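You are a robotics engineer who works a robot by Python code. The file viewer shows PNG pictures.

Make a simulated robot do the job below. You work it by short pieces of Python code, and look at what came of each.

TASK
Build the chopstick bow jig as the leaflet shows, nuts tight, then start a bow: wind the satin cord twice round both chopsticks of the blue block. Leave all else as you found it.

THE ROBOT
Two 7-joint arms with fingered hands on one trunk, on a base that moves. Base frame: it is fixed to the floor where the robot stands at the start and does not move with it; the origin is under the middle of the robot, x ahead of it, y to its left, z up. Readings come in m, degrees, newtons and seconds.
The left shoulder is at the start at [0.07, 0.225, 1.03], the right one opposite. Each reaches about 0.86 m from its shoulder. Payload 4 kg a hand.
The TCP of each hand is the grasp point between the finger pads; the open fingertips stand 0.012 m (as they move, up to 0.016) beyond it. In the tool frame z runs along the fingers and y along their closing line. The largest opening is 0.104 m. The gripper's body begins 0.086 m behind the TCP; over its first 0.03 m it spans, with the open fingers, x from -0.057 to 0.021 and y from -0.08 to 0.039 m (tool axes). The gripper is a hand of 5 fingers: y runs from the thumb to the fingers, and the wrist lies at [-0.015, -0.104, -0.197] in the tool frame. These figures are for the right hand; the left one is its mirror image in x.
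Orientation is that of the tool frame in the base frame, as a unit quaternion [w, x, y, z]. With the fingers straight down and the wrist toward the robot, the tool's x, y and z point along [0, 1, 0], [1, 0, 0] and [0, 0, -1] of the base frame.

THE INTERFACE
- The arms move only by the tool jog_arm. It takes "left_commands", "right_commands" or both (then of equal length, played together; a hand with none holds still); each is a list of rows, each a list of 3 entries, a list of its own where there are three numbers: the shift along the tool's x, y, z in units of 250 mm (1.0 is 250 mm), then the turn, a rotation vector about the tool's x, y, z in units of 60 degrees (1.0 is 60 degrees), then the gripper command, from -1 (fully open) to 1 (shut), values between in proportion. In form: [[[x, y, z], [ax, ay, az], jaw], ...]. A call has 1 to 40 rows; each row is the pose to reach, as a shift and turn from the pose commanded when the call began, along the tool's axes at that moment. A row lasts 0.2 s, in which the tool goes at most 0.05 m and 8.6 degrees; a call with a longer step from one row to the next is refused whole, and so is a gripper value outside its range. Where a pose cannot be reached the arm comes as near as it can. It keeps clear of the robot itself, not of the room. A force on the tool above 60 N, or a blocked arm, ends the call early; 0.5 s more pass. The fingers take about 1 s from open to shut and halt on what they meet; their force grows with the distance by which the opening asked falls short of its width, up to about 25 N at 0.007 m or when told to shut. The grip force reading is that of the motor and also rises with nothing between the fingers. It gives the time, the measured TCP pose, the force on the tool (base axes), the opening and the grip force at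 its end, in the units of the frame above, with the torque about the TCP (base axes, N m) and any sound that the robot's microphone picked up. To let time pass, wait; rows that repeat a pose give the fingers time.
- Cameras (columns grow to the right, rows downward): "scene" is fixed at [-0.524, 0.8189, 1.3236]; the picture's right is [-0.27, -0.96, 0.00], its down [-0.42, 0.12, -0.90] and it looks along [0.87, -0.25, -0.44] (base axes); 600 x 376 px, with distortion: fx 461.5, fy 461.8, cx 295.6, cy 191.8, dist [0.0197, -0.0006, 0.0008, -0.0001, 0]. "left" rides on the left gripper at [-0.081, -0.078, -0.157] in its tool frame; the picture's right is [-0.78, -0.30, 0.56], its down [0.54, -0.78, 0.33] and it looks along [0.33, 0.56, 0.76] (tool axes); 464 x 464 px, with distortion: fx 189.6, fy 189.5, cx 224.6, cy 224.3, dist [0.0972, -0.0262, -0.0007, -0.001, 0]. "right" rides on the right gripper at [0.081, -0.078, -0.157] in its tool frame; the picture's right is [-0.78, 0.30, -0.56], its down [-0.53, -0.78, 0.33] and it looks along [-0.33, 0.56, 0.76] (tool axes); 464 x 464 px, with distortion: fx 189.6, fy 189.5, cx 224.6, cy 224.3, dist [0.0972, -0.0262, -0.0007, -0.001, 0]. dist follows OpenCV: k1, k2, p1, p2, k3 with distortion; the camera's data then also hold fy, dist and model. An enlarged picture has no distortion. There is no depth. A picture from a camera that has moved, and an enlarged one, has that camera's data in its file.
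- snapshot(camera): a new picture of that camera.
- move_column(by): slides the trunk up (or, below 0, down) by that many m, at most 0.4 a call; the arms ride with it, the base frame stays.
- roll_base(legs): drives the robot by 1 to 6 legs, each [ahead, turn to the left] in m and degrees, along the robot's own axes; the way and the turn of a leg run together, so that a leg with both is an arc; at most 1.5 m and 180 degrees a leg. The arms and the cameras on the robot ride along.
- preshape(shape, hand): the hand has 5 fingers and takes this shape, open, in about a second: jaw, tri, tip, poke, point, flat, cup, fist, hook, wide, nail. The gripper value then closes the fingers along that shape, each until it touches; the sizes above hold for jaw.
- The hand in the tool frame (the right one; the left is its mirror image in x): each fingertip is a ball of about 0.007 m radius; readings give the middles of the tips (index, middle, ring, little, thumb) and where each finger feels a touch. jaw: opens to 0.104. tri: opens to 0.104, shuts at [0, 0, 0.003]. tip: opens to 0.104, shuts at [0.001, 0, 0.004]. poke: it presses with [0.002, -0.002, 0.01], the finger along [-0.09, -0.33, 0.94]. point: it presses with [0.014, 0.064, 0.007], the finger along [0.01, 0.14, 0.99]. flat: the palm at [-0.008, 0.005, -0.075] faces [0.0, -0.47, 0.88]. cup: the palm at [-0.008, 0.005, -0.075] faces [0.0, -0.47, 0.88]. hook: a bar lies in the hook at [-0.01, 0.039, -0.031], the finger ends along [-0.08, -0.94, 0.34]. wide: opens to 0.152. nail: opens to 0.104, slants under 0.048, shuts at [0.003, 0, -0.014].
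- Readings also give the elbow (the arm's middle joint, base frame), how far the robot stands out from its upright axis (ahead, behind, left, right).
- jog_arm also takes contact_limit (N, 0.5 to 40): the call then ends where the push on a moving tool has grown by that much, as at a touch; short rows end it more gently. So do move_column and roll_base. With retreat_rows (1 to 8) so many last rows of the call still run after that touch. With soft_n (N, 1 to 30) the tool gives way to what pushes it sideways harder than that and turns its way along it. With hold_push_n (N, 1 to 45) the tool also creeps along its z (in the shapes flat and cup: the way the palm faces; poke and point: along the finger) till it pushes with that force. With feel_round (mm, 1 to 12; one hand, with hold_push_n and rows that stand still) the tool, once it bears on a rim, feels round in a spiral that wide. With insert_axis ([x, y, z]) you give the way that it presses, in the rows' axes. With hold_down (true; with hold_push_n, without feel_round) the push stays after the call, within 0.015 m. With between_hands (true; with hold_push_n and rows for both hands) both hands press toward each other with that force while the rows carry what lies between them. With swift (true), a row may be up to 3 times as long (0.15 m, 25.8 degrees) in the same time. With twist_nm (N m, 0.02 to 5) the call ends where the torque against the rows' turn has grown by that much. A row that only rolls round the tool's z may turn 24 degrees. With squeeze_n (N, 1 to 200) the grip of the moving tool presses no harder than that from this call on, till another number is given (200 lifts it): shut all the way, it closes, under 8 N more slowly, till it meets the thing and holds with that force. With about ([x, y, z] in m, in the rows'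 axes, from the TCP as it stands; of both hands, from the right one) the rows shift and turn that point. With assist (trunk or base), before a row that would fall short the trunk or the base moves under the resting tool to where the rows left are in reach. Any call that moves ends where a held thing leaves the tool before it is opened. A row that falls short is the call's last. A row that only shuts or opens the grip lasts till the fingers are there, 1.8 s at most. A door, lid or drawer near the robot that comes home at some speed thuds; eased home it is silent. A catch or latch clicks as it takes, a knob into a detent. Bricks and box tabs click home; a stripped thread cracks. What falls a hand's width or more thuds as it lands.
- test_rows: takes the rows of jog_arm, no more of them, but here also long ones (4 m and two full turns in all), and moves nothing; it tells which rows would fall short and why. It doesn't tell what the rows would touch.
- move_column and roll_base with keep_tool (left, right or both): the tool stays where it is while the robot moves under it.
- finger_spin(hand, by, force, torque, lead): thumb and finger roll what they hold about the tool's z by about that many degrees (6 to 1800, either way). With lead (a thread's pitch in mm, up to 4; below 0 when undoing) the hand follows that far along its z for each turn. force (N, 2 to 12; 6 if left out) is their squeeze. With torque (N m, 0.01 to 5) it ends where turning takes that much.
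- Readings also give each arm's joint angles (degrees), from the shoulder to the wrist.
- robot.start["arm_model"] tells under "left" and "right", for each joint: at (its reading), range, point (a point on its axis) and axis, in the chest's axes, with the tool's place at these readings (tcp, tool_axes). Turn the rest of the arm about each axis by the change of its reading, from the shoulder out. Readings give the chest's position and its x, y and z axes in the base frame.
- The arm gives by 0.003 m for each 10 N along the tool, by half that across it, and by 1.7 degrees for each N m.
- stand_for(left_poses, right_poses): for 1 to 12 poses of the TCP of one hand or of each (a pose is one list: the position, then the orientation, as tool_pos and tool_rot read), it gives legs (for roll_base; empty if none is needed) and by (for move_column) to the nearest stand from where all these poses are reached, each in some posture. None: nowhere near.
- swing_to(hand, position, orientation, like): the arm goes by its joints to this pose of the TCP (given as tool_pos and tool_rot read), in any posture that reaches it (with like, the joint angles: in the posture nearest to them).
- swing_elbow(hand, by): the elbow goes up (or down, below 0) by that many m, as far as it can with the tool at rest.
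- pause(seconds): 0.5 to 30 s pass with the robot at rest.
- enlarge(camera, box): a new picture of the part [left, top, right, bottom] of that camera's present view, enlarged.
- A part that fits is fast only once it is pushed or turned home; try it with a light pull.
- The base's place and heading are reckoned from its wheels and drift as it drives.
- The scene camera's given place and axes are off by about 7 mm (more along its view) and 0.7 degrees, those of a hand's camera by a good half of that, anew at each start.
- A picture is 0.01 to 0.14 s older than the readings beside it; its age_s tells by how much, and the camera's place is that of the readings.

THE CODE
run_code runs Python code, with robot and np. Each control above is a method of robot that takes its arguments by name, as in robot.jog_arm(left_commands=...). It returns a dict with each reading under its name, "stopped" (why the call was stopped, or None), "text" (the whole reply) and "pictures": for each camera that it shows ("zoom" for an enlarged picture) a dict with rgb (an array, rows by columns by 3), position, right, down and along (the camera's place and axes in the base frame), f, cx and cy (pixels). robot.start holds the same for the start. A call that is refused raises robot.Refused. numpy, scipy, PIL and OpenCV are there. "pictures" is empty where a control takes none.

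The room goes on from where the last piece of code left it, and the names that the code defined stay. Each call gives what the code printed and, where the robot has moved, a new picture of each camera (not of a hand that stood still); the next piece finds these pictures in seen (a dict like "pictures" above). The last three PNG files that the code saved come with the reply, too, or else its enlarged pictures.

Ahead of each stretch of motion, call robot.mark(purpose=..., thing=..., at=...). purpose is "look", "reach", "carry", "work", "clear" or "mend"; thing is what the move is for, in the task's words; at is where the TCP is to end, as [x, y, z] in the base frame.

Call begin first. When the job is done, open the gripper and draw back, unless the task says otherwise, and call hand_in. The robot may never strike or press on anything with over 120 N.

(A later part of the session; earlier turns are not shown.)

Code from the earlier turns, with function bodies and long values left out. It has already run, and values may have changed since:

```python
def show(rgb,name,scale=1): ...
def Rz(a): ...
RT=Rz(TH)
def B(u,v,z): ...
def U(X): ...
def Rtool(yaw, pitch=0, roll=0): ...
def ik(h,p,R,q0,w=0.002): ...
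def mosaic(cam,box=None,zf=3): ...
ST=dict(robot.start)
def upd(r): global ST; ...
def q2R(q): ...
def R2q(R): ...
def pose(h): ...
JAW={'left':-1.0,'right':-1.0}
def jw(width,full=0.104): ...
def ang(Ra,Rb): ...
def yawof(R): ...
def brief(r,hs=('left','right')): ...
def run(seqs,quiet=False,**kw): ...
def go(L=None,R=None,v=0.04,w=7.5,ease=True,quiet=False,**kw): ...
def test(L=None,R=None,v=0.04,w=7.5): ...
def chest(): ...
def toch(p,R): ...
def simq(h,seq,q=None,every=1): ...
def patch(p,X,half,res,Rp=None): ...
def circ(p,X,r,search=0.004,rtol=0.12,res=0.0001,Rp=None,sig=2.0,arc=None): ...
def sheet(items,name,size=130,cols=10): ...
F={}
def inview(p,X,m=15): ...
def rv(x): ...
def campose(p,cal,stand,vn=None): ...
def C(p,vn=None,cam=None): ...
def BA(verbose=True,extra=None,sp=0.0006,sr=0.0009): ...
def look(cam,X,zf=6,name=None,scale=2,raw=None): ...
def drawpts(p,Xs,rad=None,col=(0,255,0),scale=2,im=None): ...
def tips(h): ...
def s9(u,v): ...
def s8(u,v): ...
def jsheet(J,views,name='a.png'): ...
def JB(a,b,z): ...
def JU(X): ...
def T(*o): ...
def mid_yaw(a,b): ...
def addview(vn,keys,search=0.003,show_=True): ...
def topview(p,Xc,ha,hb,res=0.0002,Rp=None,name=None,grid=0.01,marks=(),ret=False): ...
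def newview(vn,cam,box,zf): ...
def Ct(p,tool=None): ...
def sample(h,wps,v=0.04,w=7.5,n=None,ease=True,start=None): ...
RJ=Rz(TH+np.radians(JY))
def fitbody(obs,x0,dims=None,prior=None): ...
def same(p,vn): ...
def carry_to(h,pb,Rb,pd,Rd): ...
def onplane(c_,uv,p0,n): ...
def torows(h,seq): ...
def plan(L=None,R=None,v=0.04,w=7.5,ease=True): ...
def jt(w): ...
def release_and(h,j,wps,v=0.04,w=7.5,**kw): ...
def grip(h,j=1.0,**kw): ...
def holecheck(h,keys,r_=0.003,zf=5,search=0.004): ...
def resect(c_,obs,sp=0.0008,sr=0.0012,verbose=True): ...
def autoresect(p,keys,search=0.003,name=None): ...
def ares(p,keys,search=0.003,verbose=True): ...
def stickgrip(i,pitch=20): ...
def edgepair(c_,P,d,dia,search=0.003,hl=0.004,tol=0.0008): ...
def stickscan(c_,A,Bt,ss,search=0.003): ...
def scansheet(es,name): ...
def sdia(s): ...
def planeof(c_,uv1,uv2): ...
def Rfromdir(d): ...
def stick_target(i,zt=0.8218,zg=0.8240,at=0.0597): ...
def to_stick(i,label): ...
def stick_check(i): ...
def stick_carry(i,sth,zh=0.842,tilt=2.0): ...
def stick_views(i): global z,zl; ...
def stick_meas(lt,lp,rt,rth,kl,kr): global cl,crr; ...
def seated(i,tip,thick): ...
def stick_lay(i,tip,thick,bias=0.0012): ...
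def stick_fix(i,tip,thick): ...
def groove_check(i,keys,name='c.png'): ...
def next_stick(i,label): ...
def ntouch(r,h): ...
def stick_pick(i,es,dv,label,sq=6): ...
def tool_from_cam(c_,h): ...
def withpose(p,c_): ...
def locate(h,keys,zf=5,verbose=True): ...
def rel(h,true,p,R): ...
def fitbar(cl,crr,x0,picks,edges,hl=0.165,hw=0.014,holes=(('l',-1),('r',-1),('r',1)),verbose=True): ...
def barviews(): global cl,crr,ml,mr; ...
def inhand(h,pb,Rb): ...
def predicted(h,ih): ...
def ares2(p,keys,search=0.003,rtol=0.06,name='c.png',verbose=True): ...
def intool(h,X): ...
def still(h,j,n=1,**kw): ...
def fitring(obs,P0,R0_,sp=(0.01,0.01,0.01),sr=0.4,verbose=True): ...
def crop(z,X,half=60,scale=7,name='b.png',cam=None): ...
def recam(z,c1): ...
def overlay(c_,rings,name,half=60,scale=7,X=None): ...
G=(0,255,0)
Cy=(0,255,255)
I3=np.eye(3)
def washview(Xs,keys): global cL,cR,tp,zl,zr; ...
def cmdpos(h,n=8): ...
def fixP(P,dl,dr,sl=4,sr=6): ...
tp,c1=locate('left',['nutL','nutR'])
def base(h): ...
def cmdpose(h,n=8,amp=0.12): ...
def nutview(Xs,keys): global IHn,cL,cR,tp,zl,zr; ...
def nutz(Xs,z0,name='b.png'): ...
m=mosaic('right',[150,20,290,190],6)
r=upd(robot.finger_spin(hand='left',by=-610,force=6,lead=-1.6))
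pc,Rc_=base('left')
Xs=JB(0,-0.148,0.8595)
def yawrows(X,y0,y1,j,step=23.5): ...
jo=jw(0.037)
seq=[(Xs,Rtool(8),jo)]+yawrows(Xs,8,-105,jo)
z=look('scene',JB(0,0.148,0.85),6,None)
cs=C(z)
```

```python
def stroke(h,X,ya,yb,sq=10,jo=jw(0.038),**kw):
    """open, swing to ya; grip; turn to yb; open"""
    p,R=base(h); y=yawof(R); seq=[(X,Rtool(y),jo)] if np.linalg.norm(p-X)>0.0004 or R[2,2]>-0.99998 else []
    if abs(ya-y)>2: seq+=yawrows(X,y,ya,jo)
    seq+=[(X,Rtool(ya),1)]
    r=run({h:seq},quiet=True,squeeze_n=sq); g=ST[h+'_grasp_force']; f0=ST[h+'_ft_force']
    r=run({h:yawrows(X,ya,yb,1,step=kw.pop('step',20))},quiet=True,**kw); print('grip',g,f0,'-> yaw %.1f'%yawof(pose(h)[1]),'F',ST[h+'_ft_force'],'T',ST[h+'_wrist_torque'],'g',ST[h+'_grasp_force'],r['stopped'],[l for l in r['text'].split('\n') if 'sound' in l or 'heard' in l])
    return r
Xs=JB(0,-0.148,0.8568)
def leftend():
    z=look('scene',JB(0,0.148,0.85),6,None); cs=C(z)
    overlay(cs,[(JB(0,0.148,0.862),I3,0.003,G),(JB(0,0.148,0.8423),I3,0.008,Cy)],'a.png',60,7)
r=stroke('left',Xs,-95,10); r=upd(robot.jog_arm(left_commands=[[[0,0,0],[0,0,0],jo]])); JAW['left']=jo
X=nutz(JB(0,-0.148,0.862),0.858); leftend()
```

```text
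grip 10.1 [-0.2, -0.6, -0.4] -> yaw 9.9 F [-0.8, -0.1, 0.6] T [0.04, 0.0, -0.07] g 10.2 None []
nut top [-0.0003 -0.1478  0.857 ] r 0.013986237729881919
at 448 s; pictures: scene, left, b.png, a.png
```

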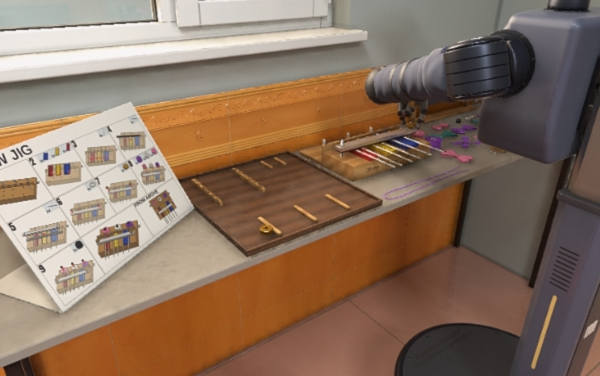

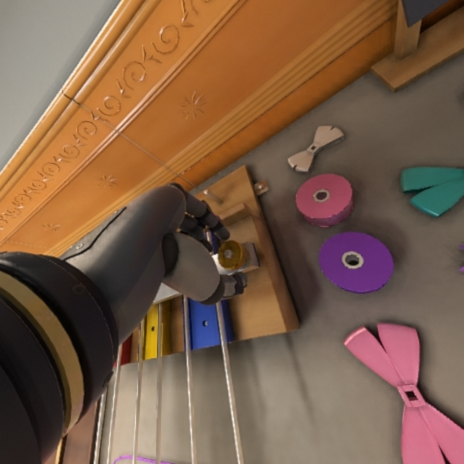

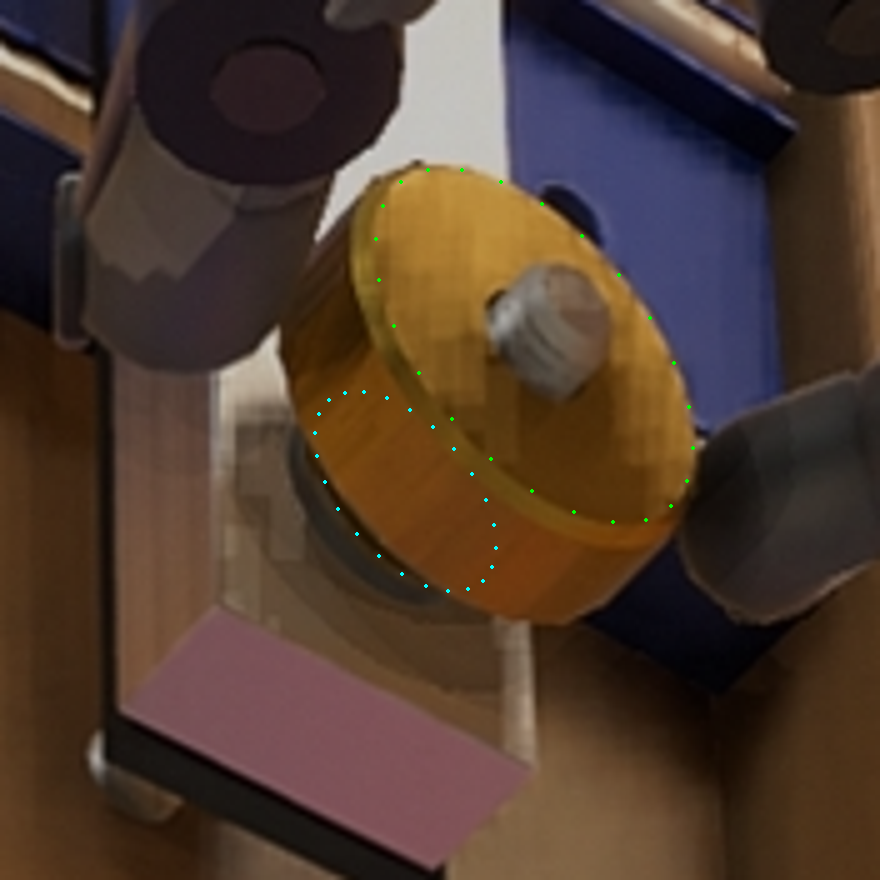

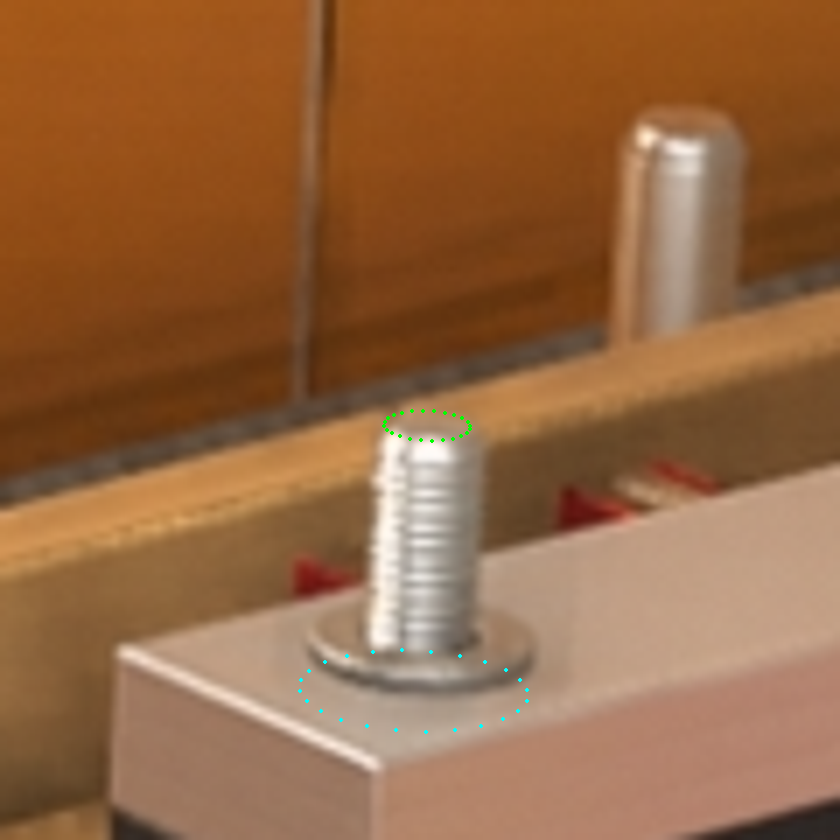

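```python
def opn(h,j):
    r=upd(robot.jog_arm(**{h+'_commands':[[[0,0,0],[0,0,0],j]]})); JAW[h]=j; return r
r=stroke('left',Xs,-95,10); opn('left',jo)
z=look('scene',JB(0,0.148,0.85),6,None); overlay(C(z),[(JB(0,0.148,0.862),I3,0.003,G),(JB(0,0.148,0.8423),I3,0.008,Cy)],'c.png',60,7)
r=stroke('left',Xs+[0,0,0.0005],-95,10); opn('left',jo)
X=nutz(JB(0,-0.148,0.862),0.858); leftend()
```

```text
grip 8.2 [-0.6, 1.1, 0.0] -> yaw 10.0 F [-2.4, 0.8, -0.6] T [-0.02, -0.04, -0.06] g 9.5 None []
grip 9.8 [1.4, -1.4, 0.8] -> yaw 10.1 F [1.7, 1.1, -0.3] T [0.01, -0.02, -0.01] g 10.2 None []
nut top [-0.0003 -0.1478  0.8577] r 0.014022877471476977
at 462 s; pictures: scene, c.png, b.png, a.png
```

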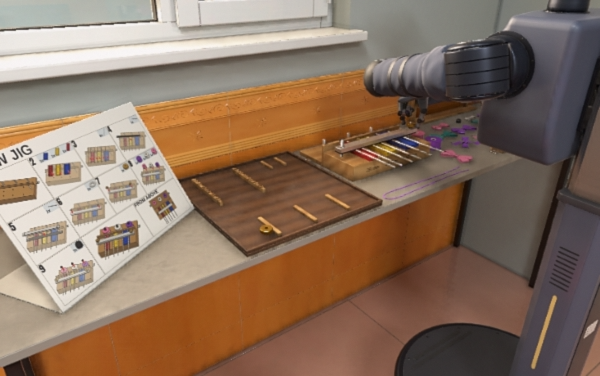

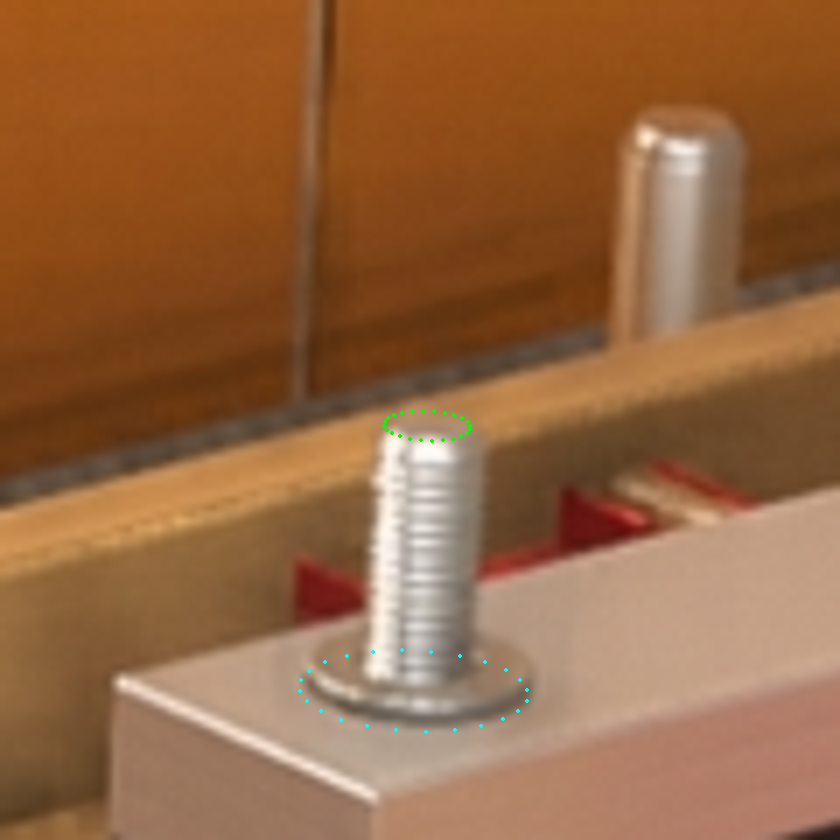

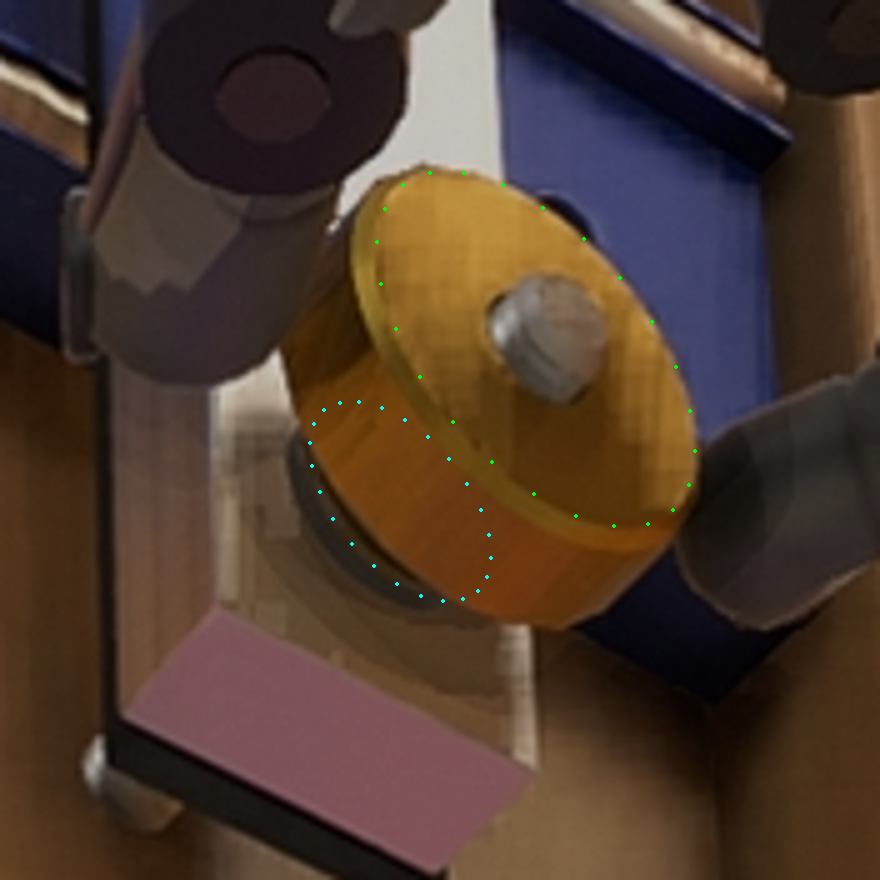

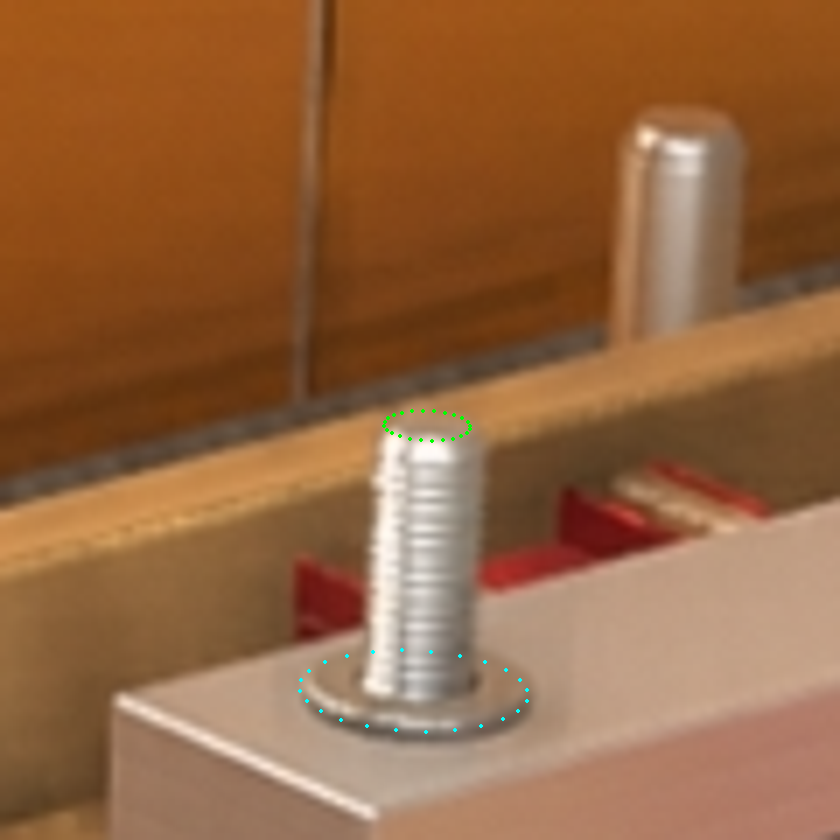

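```python
nL=F['nutL'][0]; Rn=Rtool(1); mid=np.array([0.0,0.0,0.0035]); j=jw(0.040)
pd=np.r_[nL[:2],0.778]-Rn@mid
p,R=base('left')
robot.mark(purpose='reach',thing='second brass nut',at=[float(x) for x in pd])
wps=[(p+[0,0,0.035],R,j),(B(0.70,0.0,0.90),Rtool(8),j),(B(0.60,0.33,0.87),Rtool(5),j),(pd+[0,0,0.045],Rn,j),(pd+[0,0,0.024],Rn,j)]
s=plan(L=wps); simq('left',s['left'],every=5); test(L=wps+[(pd,Rn,j)])
```

```text
0 [ 77. -10. -89.  75.  40. -93.  94.] [0.6  0.11 1.08]
5 [ 78.  21. -87. 113.  42. -99.  97.] [0.59 0.28 1.08]
10 [ 74.  59. -89. 137.  39. -85.  87.] [0.46 0.46 1.1 ]
15 [ 69. 100. -92. 136.  42. -48.  61.] [0.25 0.51 1.16]
20 [ 55. 109. -95. 115.  63. -15.  28.] [0.21 0.5  1.2 ]
21 rows: every row is in reach
left fingertips at the last pose, as now bent (base frame): [[0.397, 0.643, 0.777], [0.366, 0.641, 0.829], [0.357, 0.655, 0.837], [0.352, 0.665, 0.845], [0.348, 0.625, 0.778]]
at 462 s; pictures: scene
```

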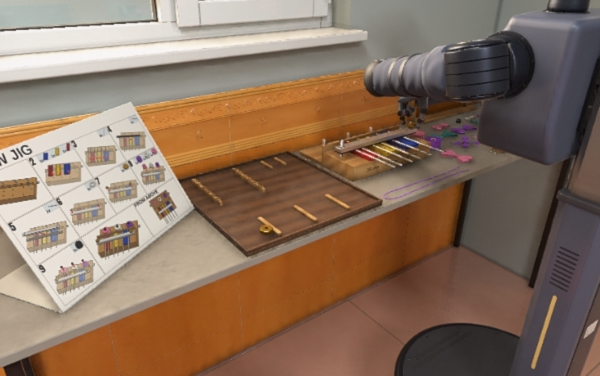

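```python
r=go(L=wps)
hc=holecheck('left',['nutL']); print(intool('left',hc['nutL']),U(base('left')[0]))
z=look('left',nL,4,'a.png',2)
```

```text
left uvz [0.5575 0.4757 0.8069] yaw 1.36 z-axis [ 0.002 -0.003 -1.   ] F [-1.0, 0.2, -0.1] T [0.0, -0.03, -0.01] w 0.039 g 0.0 q [57.4, 108.7, -97.0, 115.2, 59.9, -15.7, 29.8]
  > left joints allow a turn about the tool's z of: [0.0, -140.0]
nutL [-1.07 -0.23  0.  ] r 4.33 s 1.19
[0.0023 0.0002 0.0246] [0.5583 0.4782 0.8056]
at 467 s; pictures: scene, left, c.png, a.png
```

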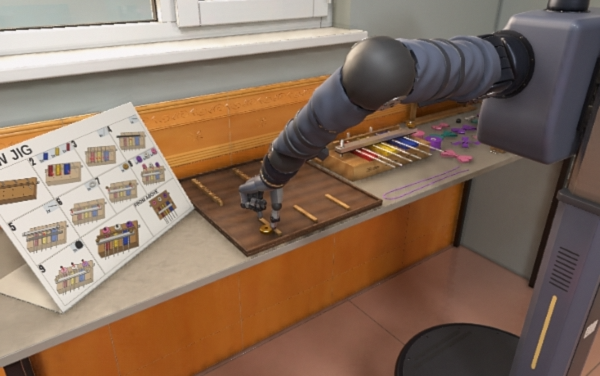

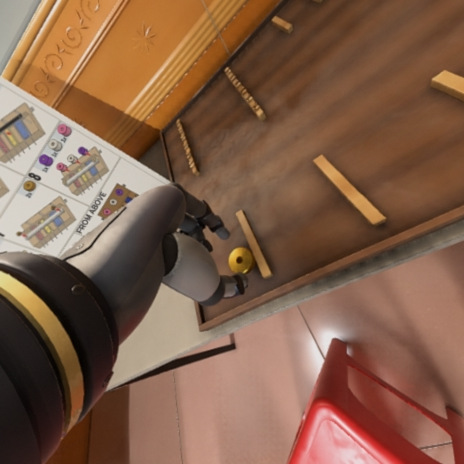

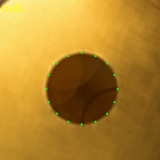

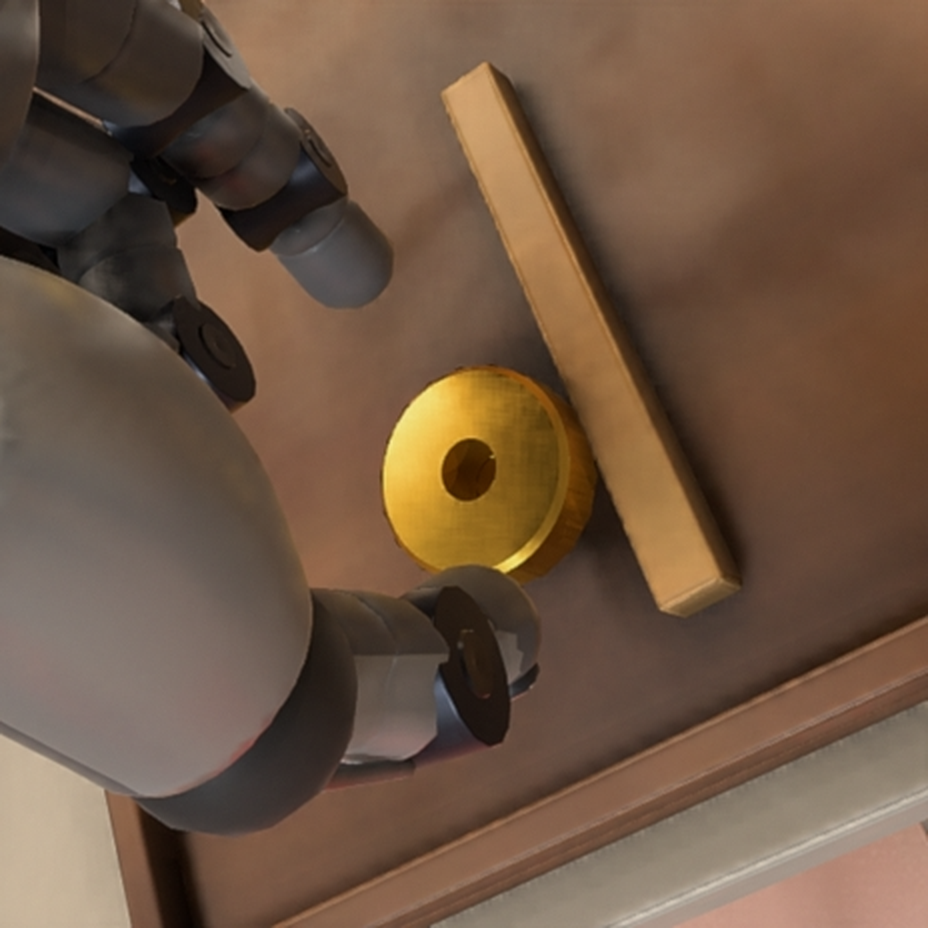

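```python
r=go(L=[(pd+RT@[0,0.001,0],Rn,j)],v=0.008,contact_limit=2.0)
hc=holecheck('left',['nutL']); e=intool('left',hc['nutL']); ft=np.array(ST['left_fingertips']); print(e,(ft[0]+ft[4])/2,U(base('left')[0]))
z=look('left',nL,5,'a.png',2)
```

```text
left uvz [0.5583 0.4785 0.7808] yaw 0.95 z-axis [ 0.002 -0.003 -1.   ] F [0.3, -0.5, 0.3] T [-0.02, -0.04, -0.01] w 0.039 g 0.0 q [59.6, 105.9, -102.4, 112.2, 53.7, -13.2, 34.5]
  > left joints allow a turn about the tool's z of: [0.0, -140.0]
nutL [-0.9  -0.86  0.  ] r 4.32 s 0.73
[-0.0011 -0.0005 -0.0015] [-0.0001 -0.0005  0.0035] [0.5588 0.4793 0.7812]
at 468 s; pictures: scene, left, c.png, a.png
```

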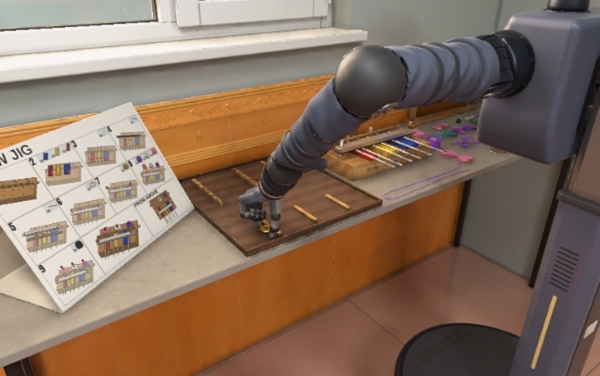

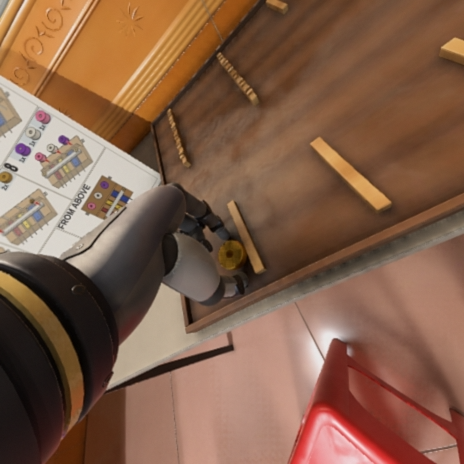

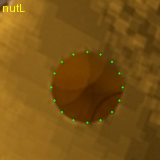

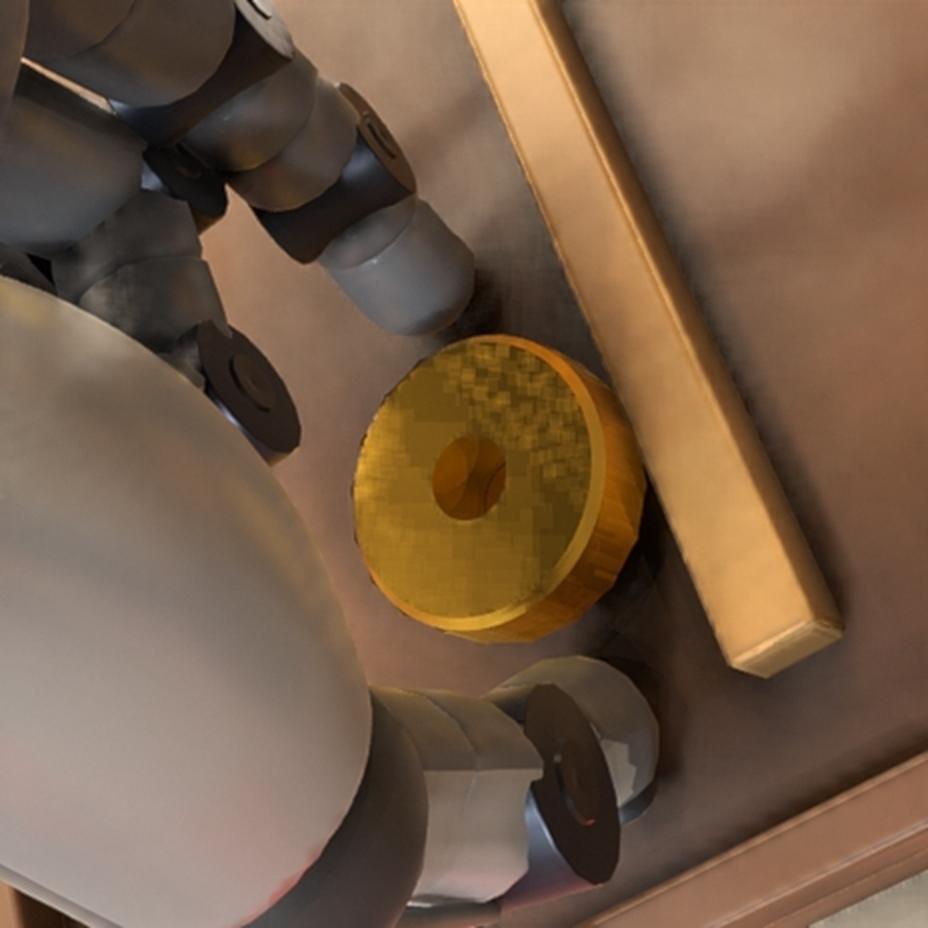

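```python
p,R=base('left'); p1=p+R@[-0.0008,0.0003,0]
r=run({'left':[(p1,R,j),(p1,R,1)]},squeeze_n=8)
if ST['left_grasp_force']<5: r=still('left',1,3,squeeze_n=8)
assert 0.02<ST['left_width']<0.028
IHn=np.array([0.0,0.0005,-0.001]); Rd=Rtool(0); pd=JB(0,0.148,0.862+0.004+0.0152)-Rd@IHn
robot.mark(purpose='carry',thing='second brass nut',at=[float(x) for x in JB(0,0.148,0.863)])
p,R=base('left')
wps=[(p+[0,0,0.025],R,1,0.012),(B(0.60,0.40,0.86),Rtool(4),1),(B(0.70,0.20,0.90),Rtool(2),1),(pd+RT@[-0.004,0.012,0.014],Rd,1),(pd,Rd,1)]
r=go(L=wps,v=0.032,w=6)
P=nutview(JB(0,0.148,0.862),['rJF','yJF','yJB','bJB'])
```

```text
left uvz [0.5585 0.4772 0.7809] yaw 0.95 z-axis [ 0.001 -0.004 -1.   ] F [-0.5, 0.2, 1.2] T [0.01, -0.01, 0.01] w 0.0215 g 8.4 q [60.1, 105.9, -102.7, 112.4, 53.1, -13.5, 35.0]
  > left_touch: [[-0.0003, 0.0125, 0.0049], -, -, -, [-0.0008, -0.0163, 0.0032]]
  > left joints allow a turn about the tool's z of: [0.0, -140.0]
left uvz [0.7417 0.0969 0.8804] yaw 0.12 z-axis [ 0.008  0.003 -1.   ] F [-0.5, -0.3, -0.5] T [0.03, -0.05, -0.01] w 0.0217 g 8.0 q [74.7, 44.5, -86.6, 117.3, 40.6, -78.6, 77.2]
  > left_touch: [[0.0004, 0.0132, 0.0042], -, -, -, [-0.0014, -0.0159, 0.0022]]
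  > left joints allow a turn about the tool's z of: [220.0, -110.0]
resect shift [0.57 1.06 0.56] [ 0.01 -0.03  0.03] res [ 0.23  0.06 -0.1   0.02 -0.3  -0.08  0.1  -0.02]
nut top [-0.0023  0.1461  0.882 ] in tool [ 0.0003 -0.0012 -0.001 ] tilt [ 0.0083  0.0028 -1.    ] cam [0.7426 0.0978 0.881 ] cmd [0.7432 0.1001 0.8803]
at 474 s; pictures: scene, left, c.png, a.png, b.png
```

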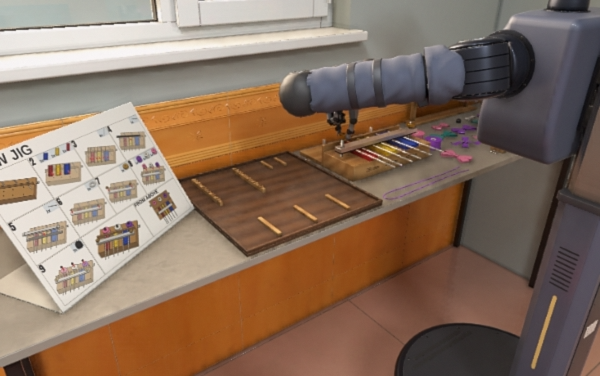

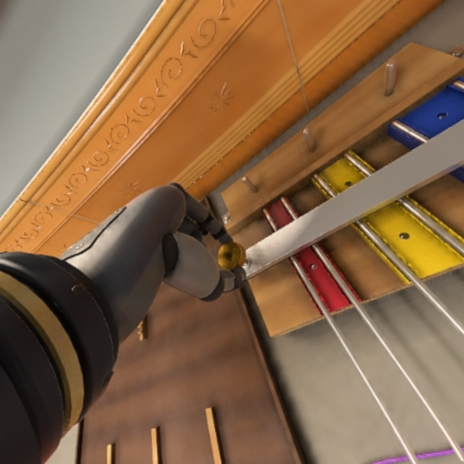

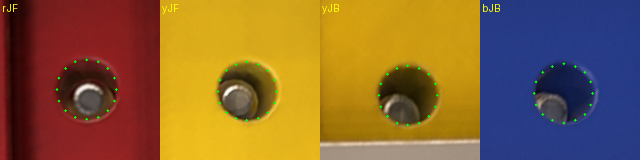

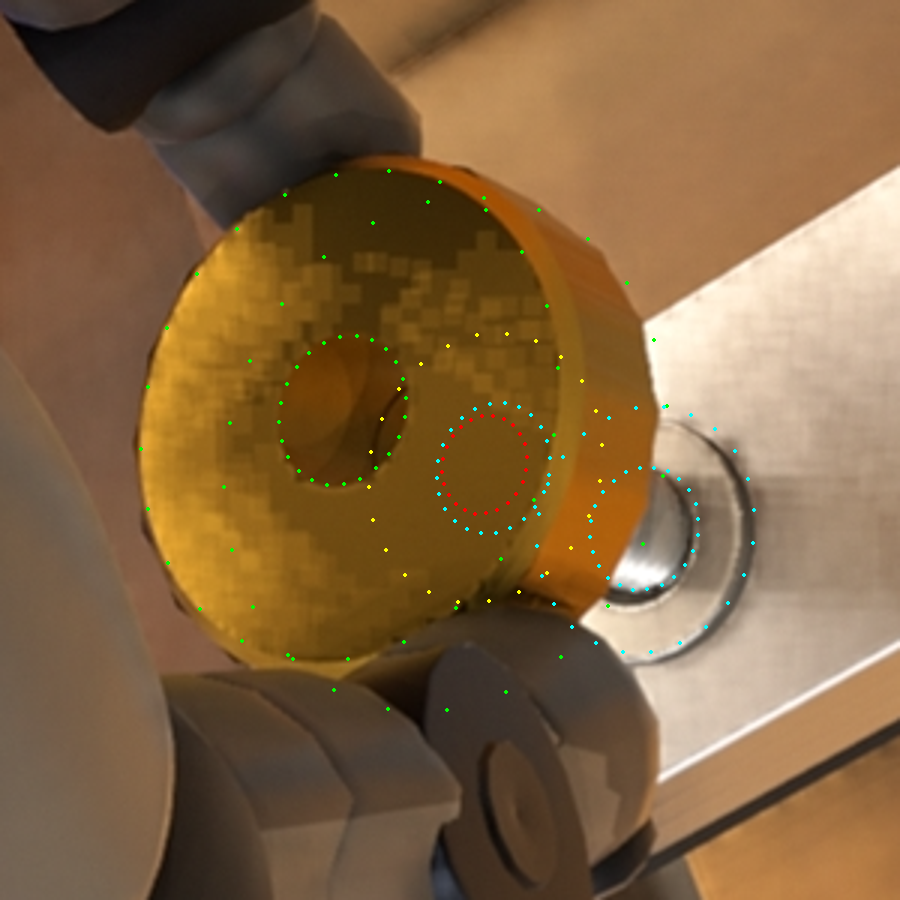

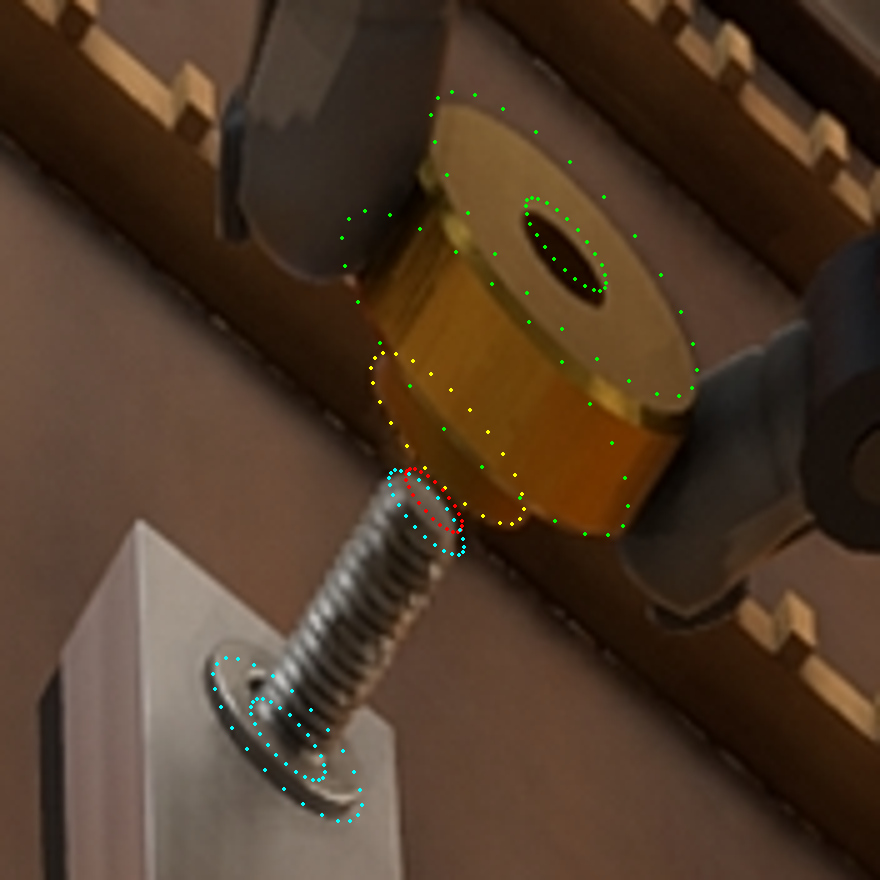

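```python
P2=fixP(P,(2,0),(4,6),3,5); print(JU(P2), tp[1].T@(P2-tp[0]))
IHn=tp[1].T@(P2-tp[0])
p,R=base('left'); d=JB(0,0.148,0.8790)-P2
e=tp[0]-p; print('actual-cmd',RJ.T@e)
d[:2]+=0.6*e[:2]
r=go(L=[(p+d,R,1)],v=0.002,contact_limit=2)
P=nutview(JB(0,0.148,0.862),['rJF','yJF','yJB','bJB'])
```

```text
fix [ 0.3  -0.01 -0.21] res [-0.09 -0.21 -0.23 -0.05]
[-0.002   0.1461  0.8818] [ 0.0003 -0.0009 -0.0008]
actual-cmd [-0.0006 -0.0024  0.0007]
left uvz [0.7434 0.0999 0.8781] yaw 0.12 z-axis [ 0.008  0.003 -1.   ] F [-1.0, 1.0, -0.2] T [0.04, -0.01, 0.01] w 0.0217 g 7.8 q [74.4, 45.0, -86.7, 117.1, 40.3, -78.0, 77.0]
  > left_touch: [[0.0004, 0.013, 0.0037], -, -, -, [-0.0008, -0.016, 0.0039]]
  > left joints allow a turn about the tool's z of: [220.0, -110.0]
resect shift [0.08 0.72 0.41] [-0.   -0.02  0.03] res [ 0.26  0.08 -0.13  0.01 -0.24 -0.03  0.08 -0.06]
nut top [-0.0008  0.149   0.8793] in tool [ 0.0004 -0.001  -0.0008] tilt [ 0.0081  0.0027 -1.    ] cam [0.7438 0.1006 0.8785] cmd [0.7447 0.1008 0.8774]
at 475 s; pictures: scene, left, c.png, a.png, b.png
```

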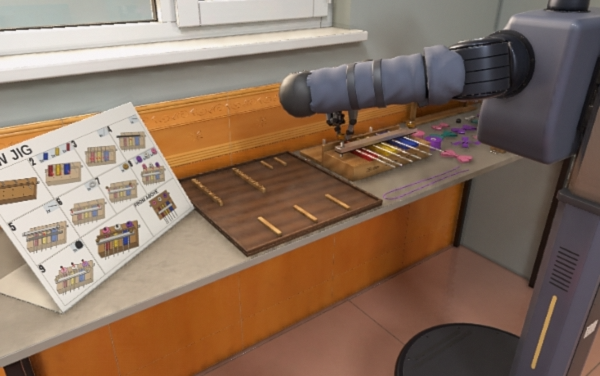

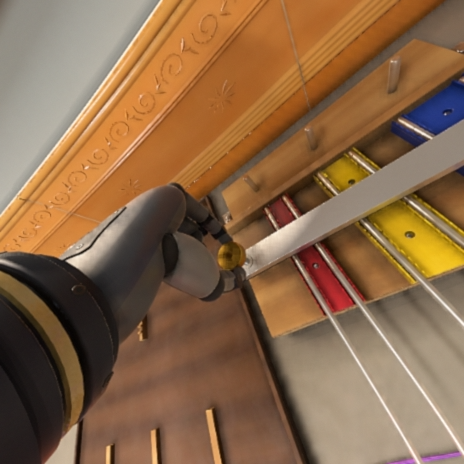

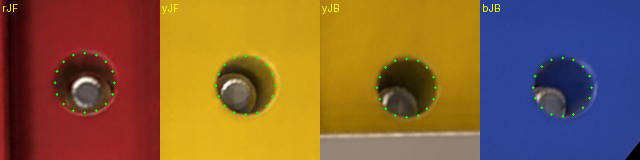

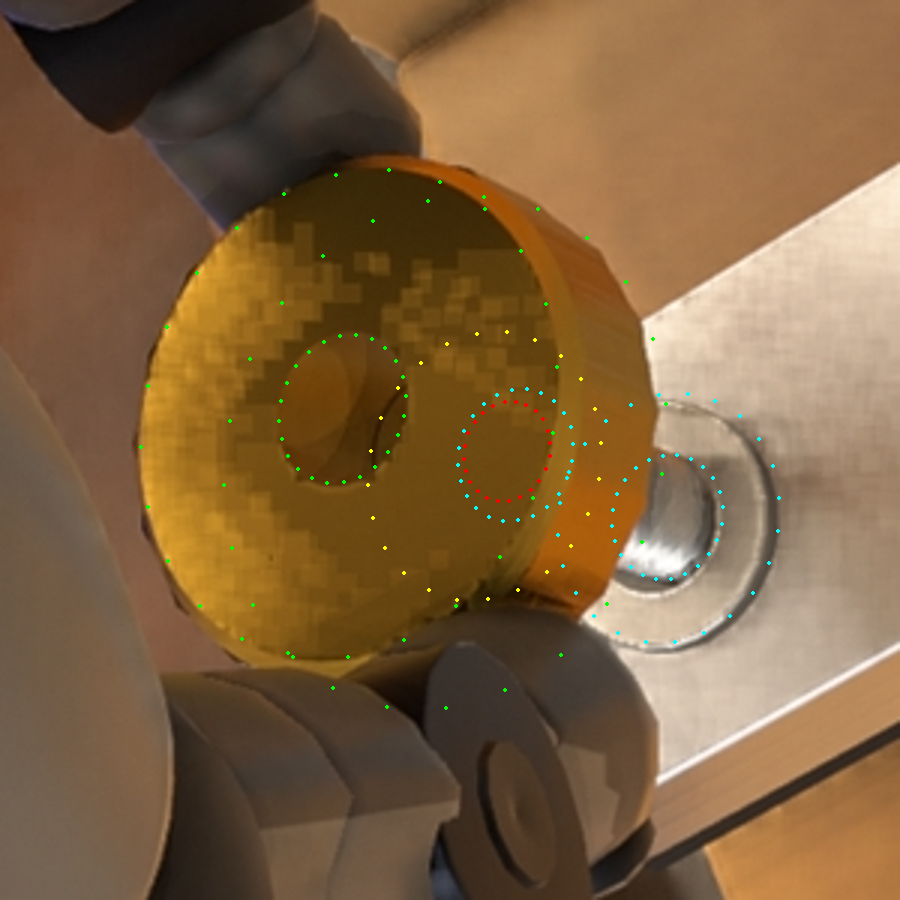

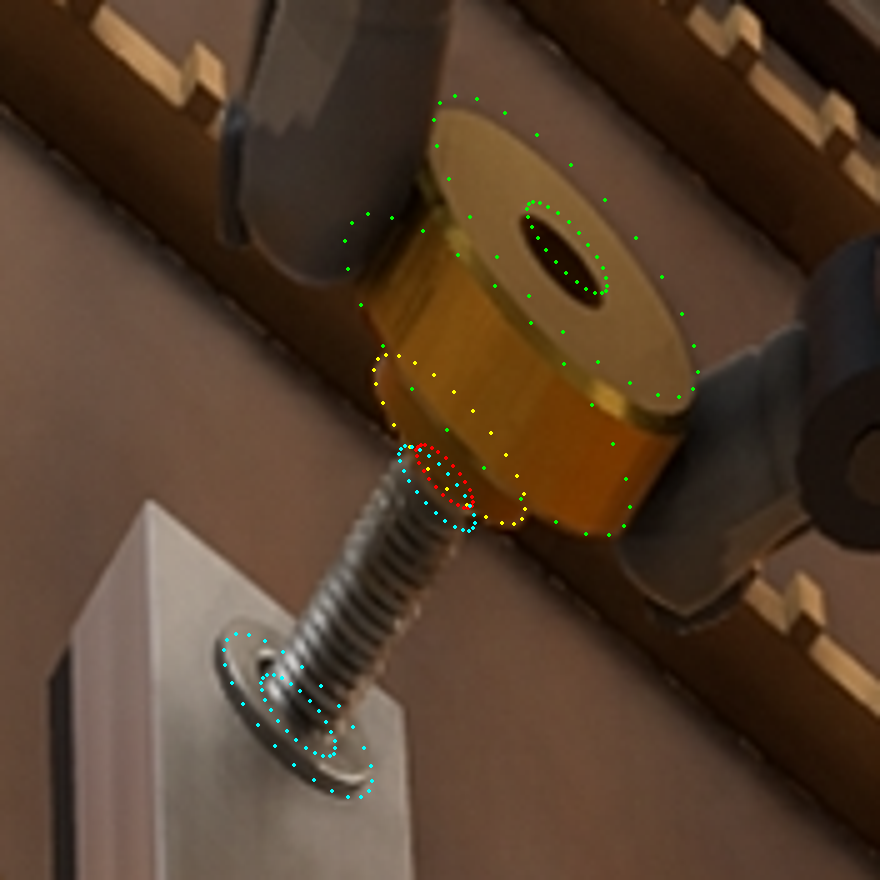

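```python
p,R=base('left'); d=RJ@[0.0006,-0.001,0]
r=go(L=[(p+d+[0,0,-0.0005],R,1,0.001),(p+d+[0,0,-0.004],R,1,0.0015),(p+d+[0,0,-0.02],R,1)],v=0.003,contact_limit=2.5)
P=nutview(JB(0,0.148,0.862),['rJF','yJF','yJB','bJB'])
```

```text
left uvz [0.7454 0.0977 0.8604] yaw 0.12 z-axis [ 0.01   0.003 -1.   ] F [0.0, 0.5, 1.5] T [0.0, 0.03, 0.01] w 0.021 g 8.2 q [72.5, 44.4, -87.3, 116.0, 38.1, -76.7, 77.4]
  > left_touch: [[0.0006, 0.0136, 0.0036], -, -, -, [-0.001, -0.0164, 0.0029]]
  > left joints allow a turn about the tool's z of: [220.0, -110.0]
  > stopped in row 11 (left hand): the force on the tool changed by as much as was asked; the commanded pose now lies on the row's line, as far along as the tool got
STOPPED stopped in row 11 (left hand): the force on the tool changed by as much as was asked; the commanded pose now lies on the row's line, as far along as the tool got
resect shift [-1.3   1.16  1.8 ] [-0.   -0.01  0.01] res [ 0.13  0.11 -0.06  0.05 -0.3  -0.05  0.12 -0.07]
nut top [-0.0004  0.1478  0.863 ] in tool [ 0.0006 -0.0014 -0.0008] tilt [ 0.0107  0.0022 -0.9999] cam [0.7446 0.0993 0.8622] cmd [0.7452 0.0997 0.8604]
at 477 s; pictures: scene, left, c.png, a.png, b.png
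```

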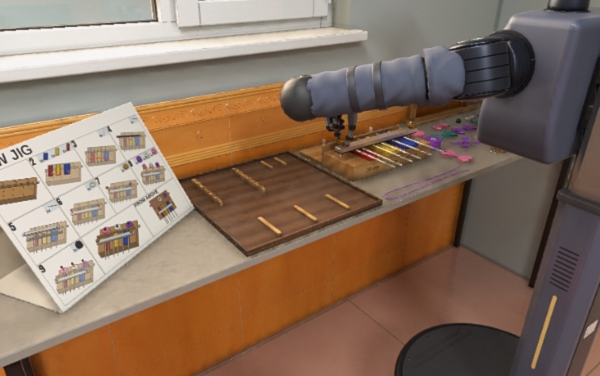

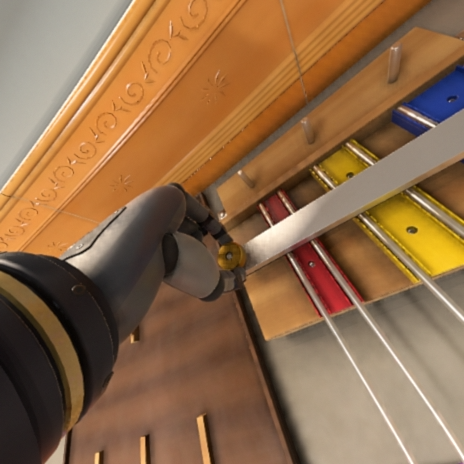

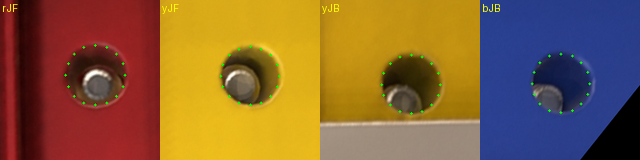

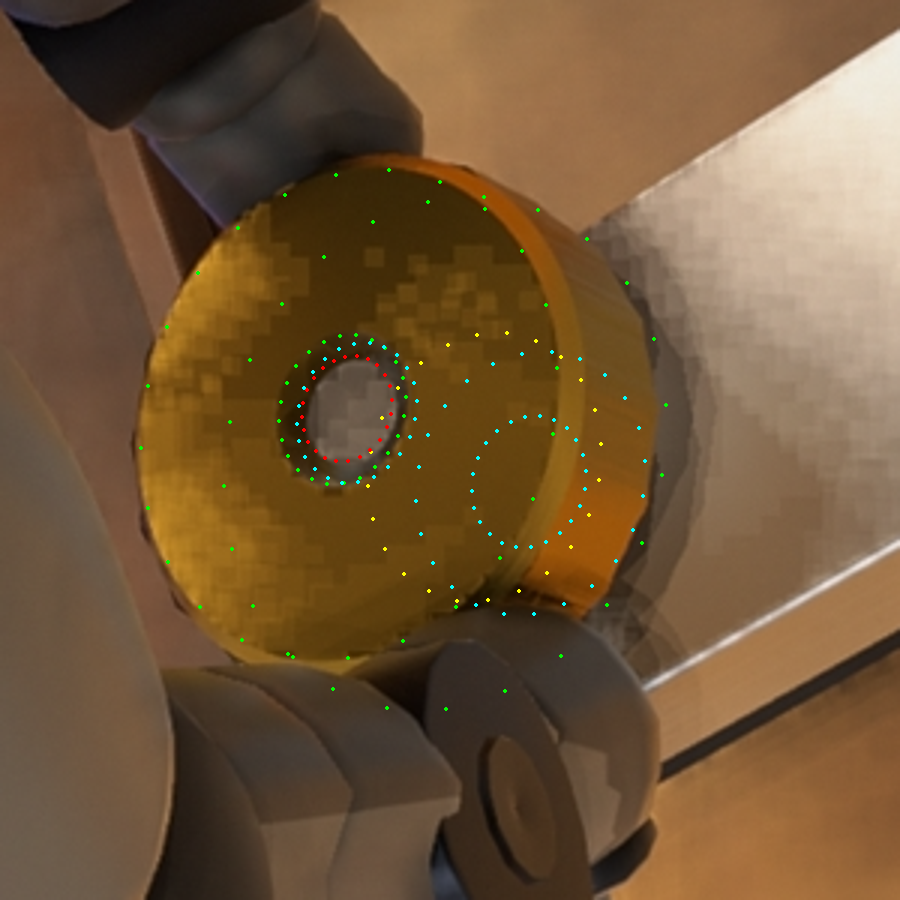

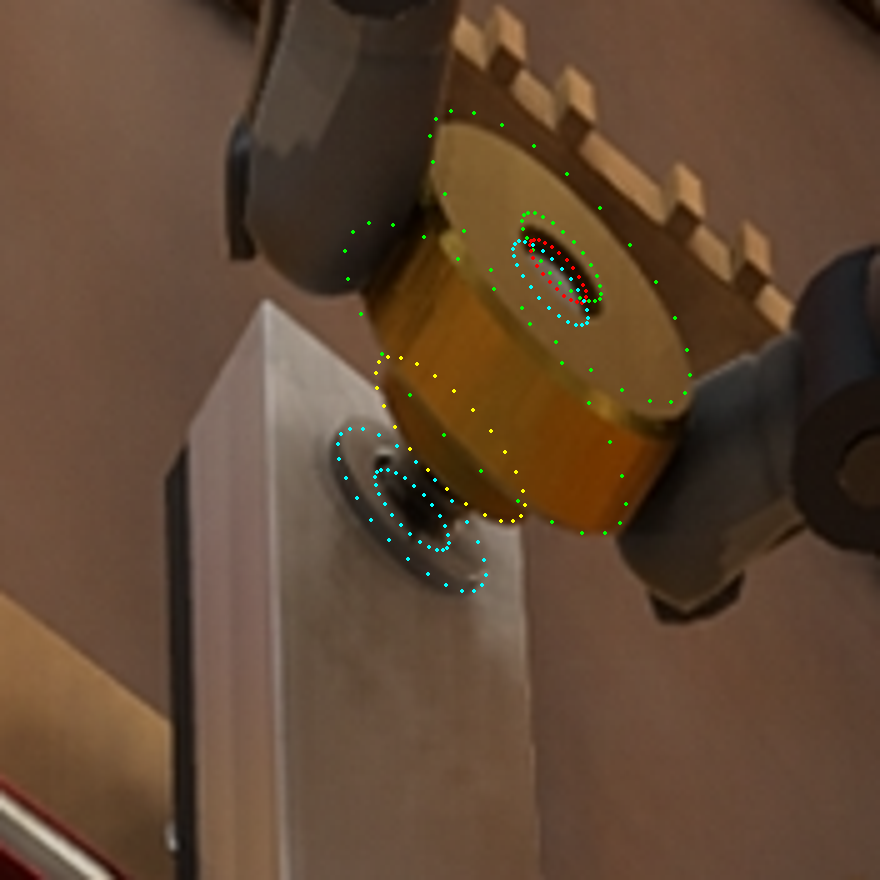

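```python
robot.mark(purpose='work',thing='second brass nut',at=[float(x) for x in JB(0,0.148,0.8565)])
r=upd(robot.finger_spin(hand='left',by=1020,force=6,torque=0.08,lead=1.5)); brief(r,['left'])
X=nutz(JB(0,0.148,0.862),0.858)
z=look('scene',JB(0,0.148,0.85),6,None); overlay(C(z),[(JB(0,0.148,0.862),I3,0.003,G),(JB(0,0.148,0.8423),I3,0.008,Cy)],'a.png',60,7)
```

```text
left uvz [0.7456 0.0994 0.8556] yaw 0.12 z-axis [ 0.001 -0.002 -1.   ] F [-0.1, -1.1, 0.4] T [0.0, 0.01, 0.0] w 0.0276 g 0.0 q [72.1, 44.3, -87.4, 115.5, 38.2, -76.3, 77.3]
  > fingers rolled: 1017.0
  > strokes: 28
nut top [-0.      0.148   0.8571] r 0.014023393550126821
at 533 s; pictures: scene, left, b.png, a.png
```

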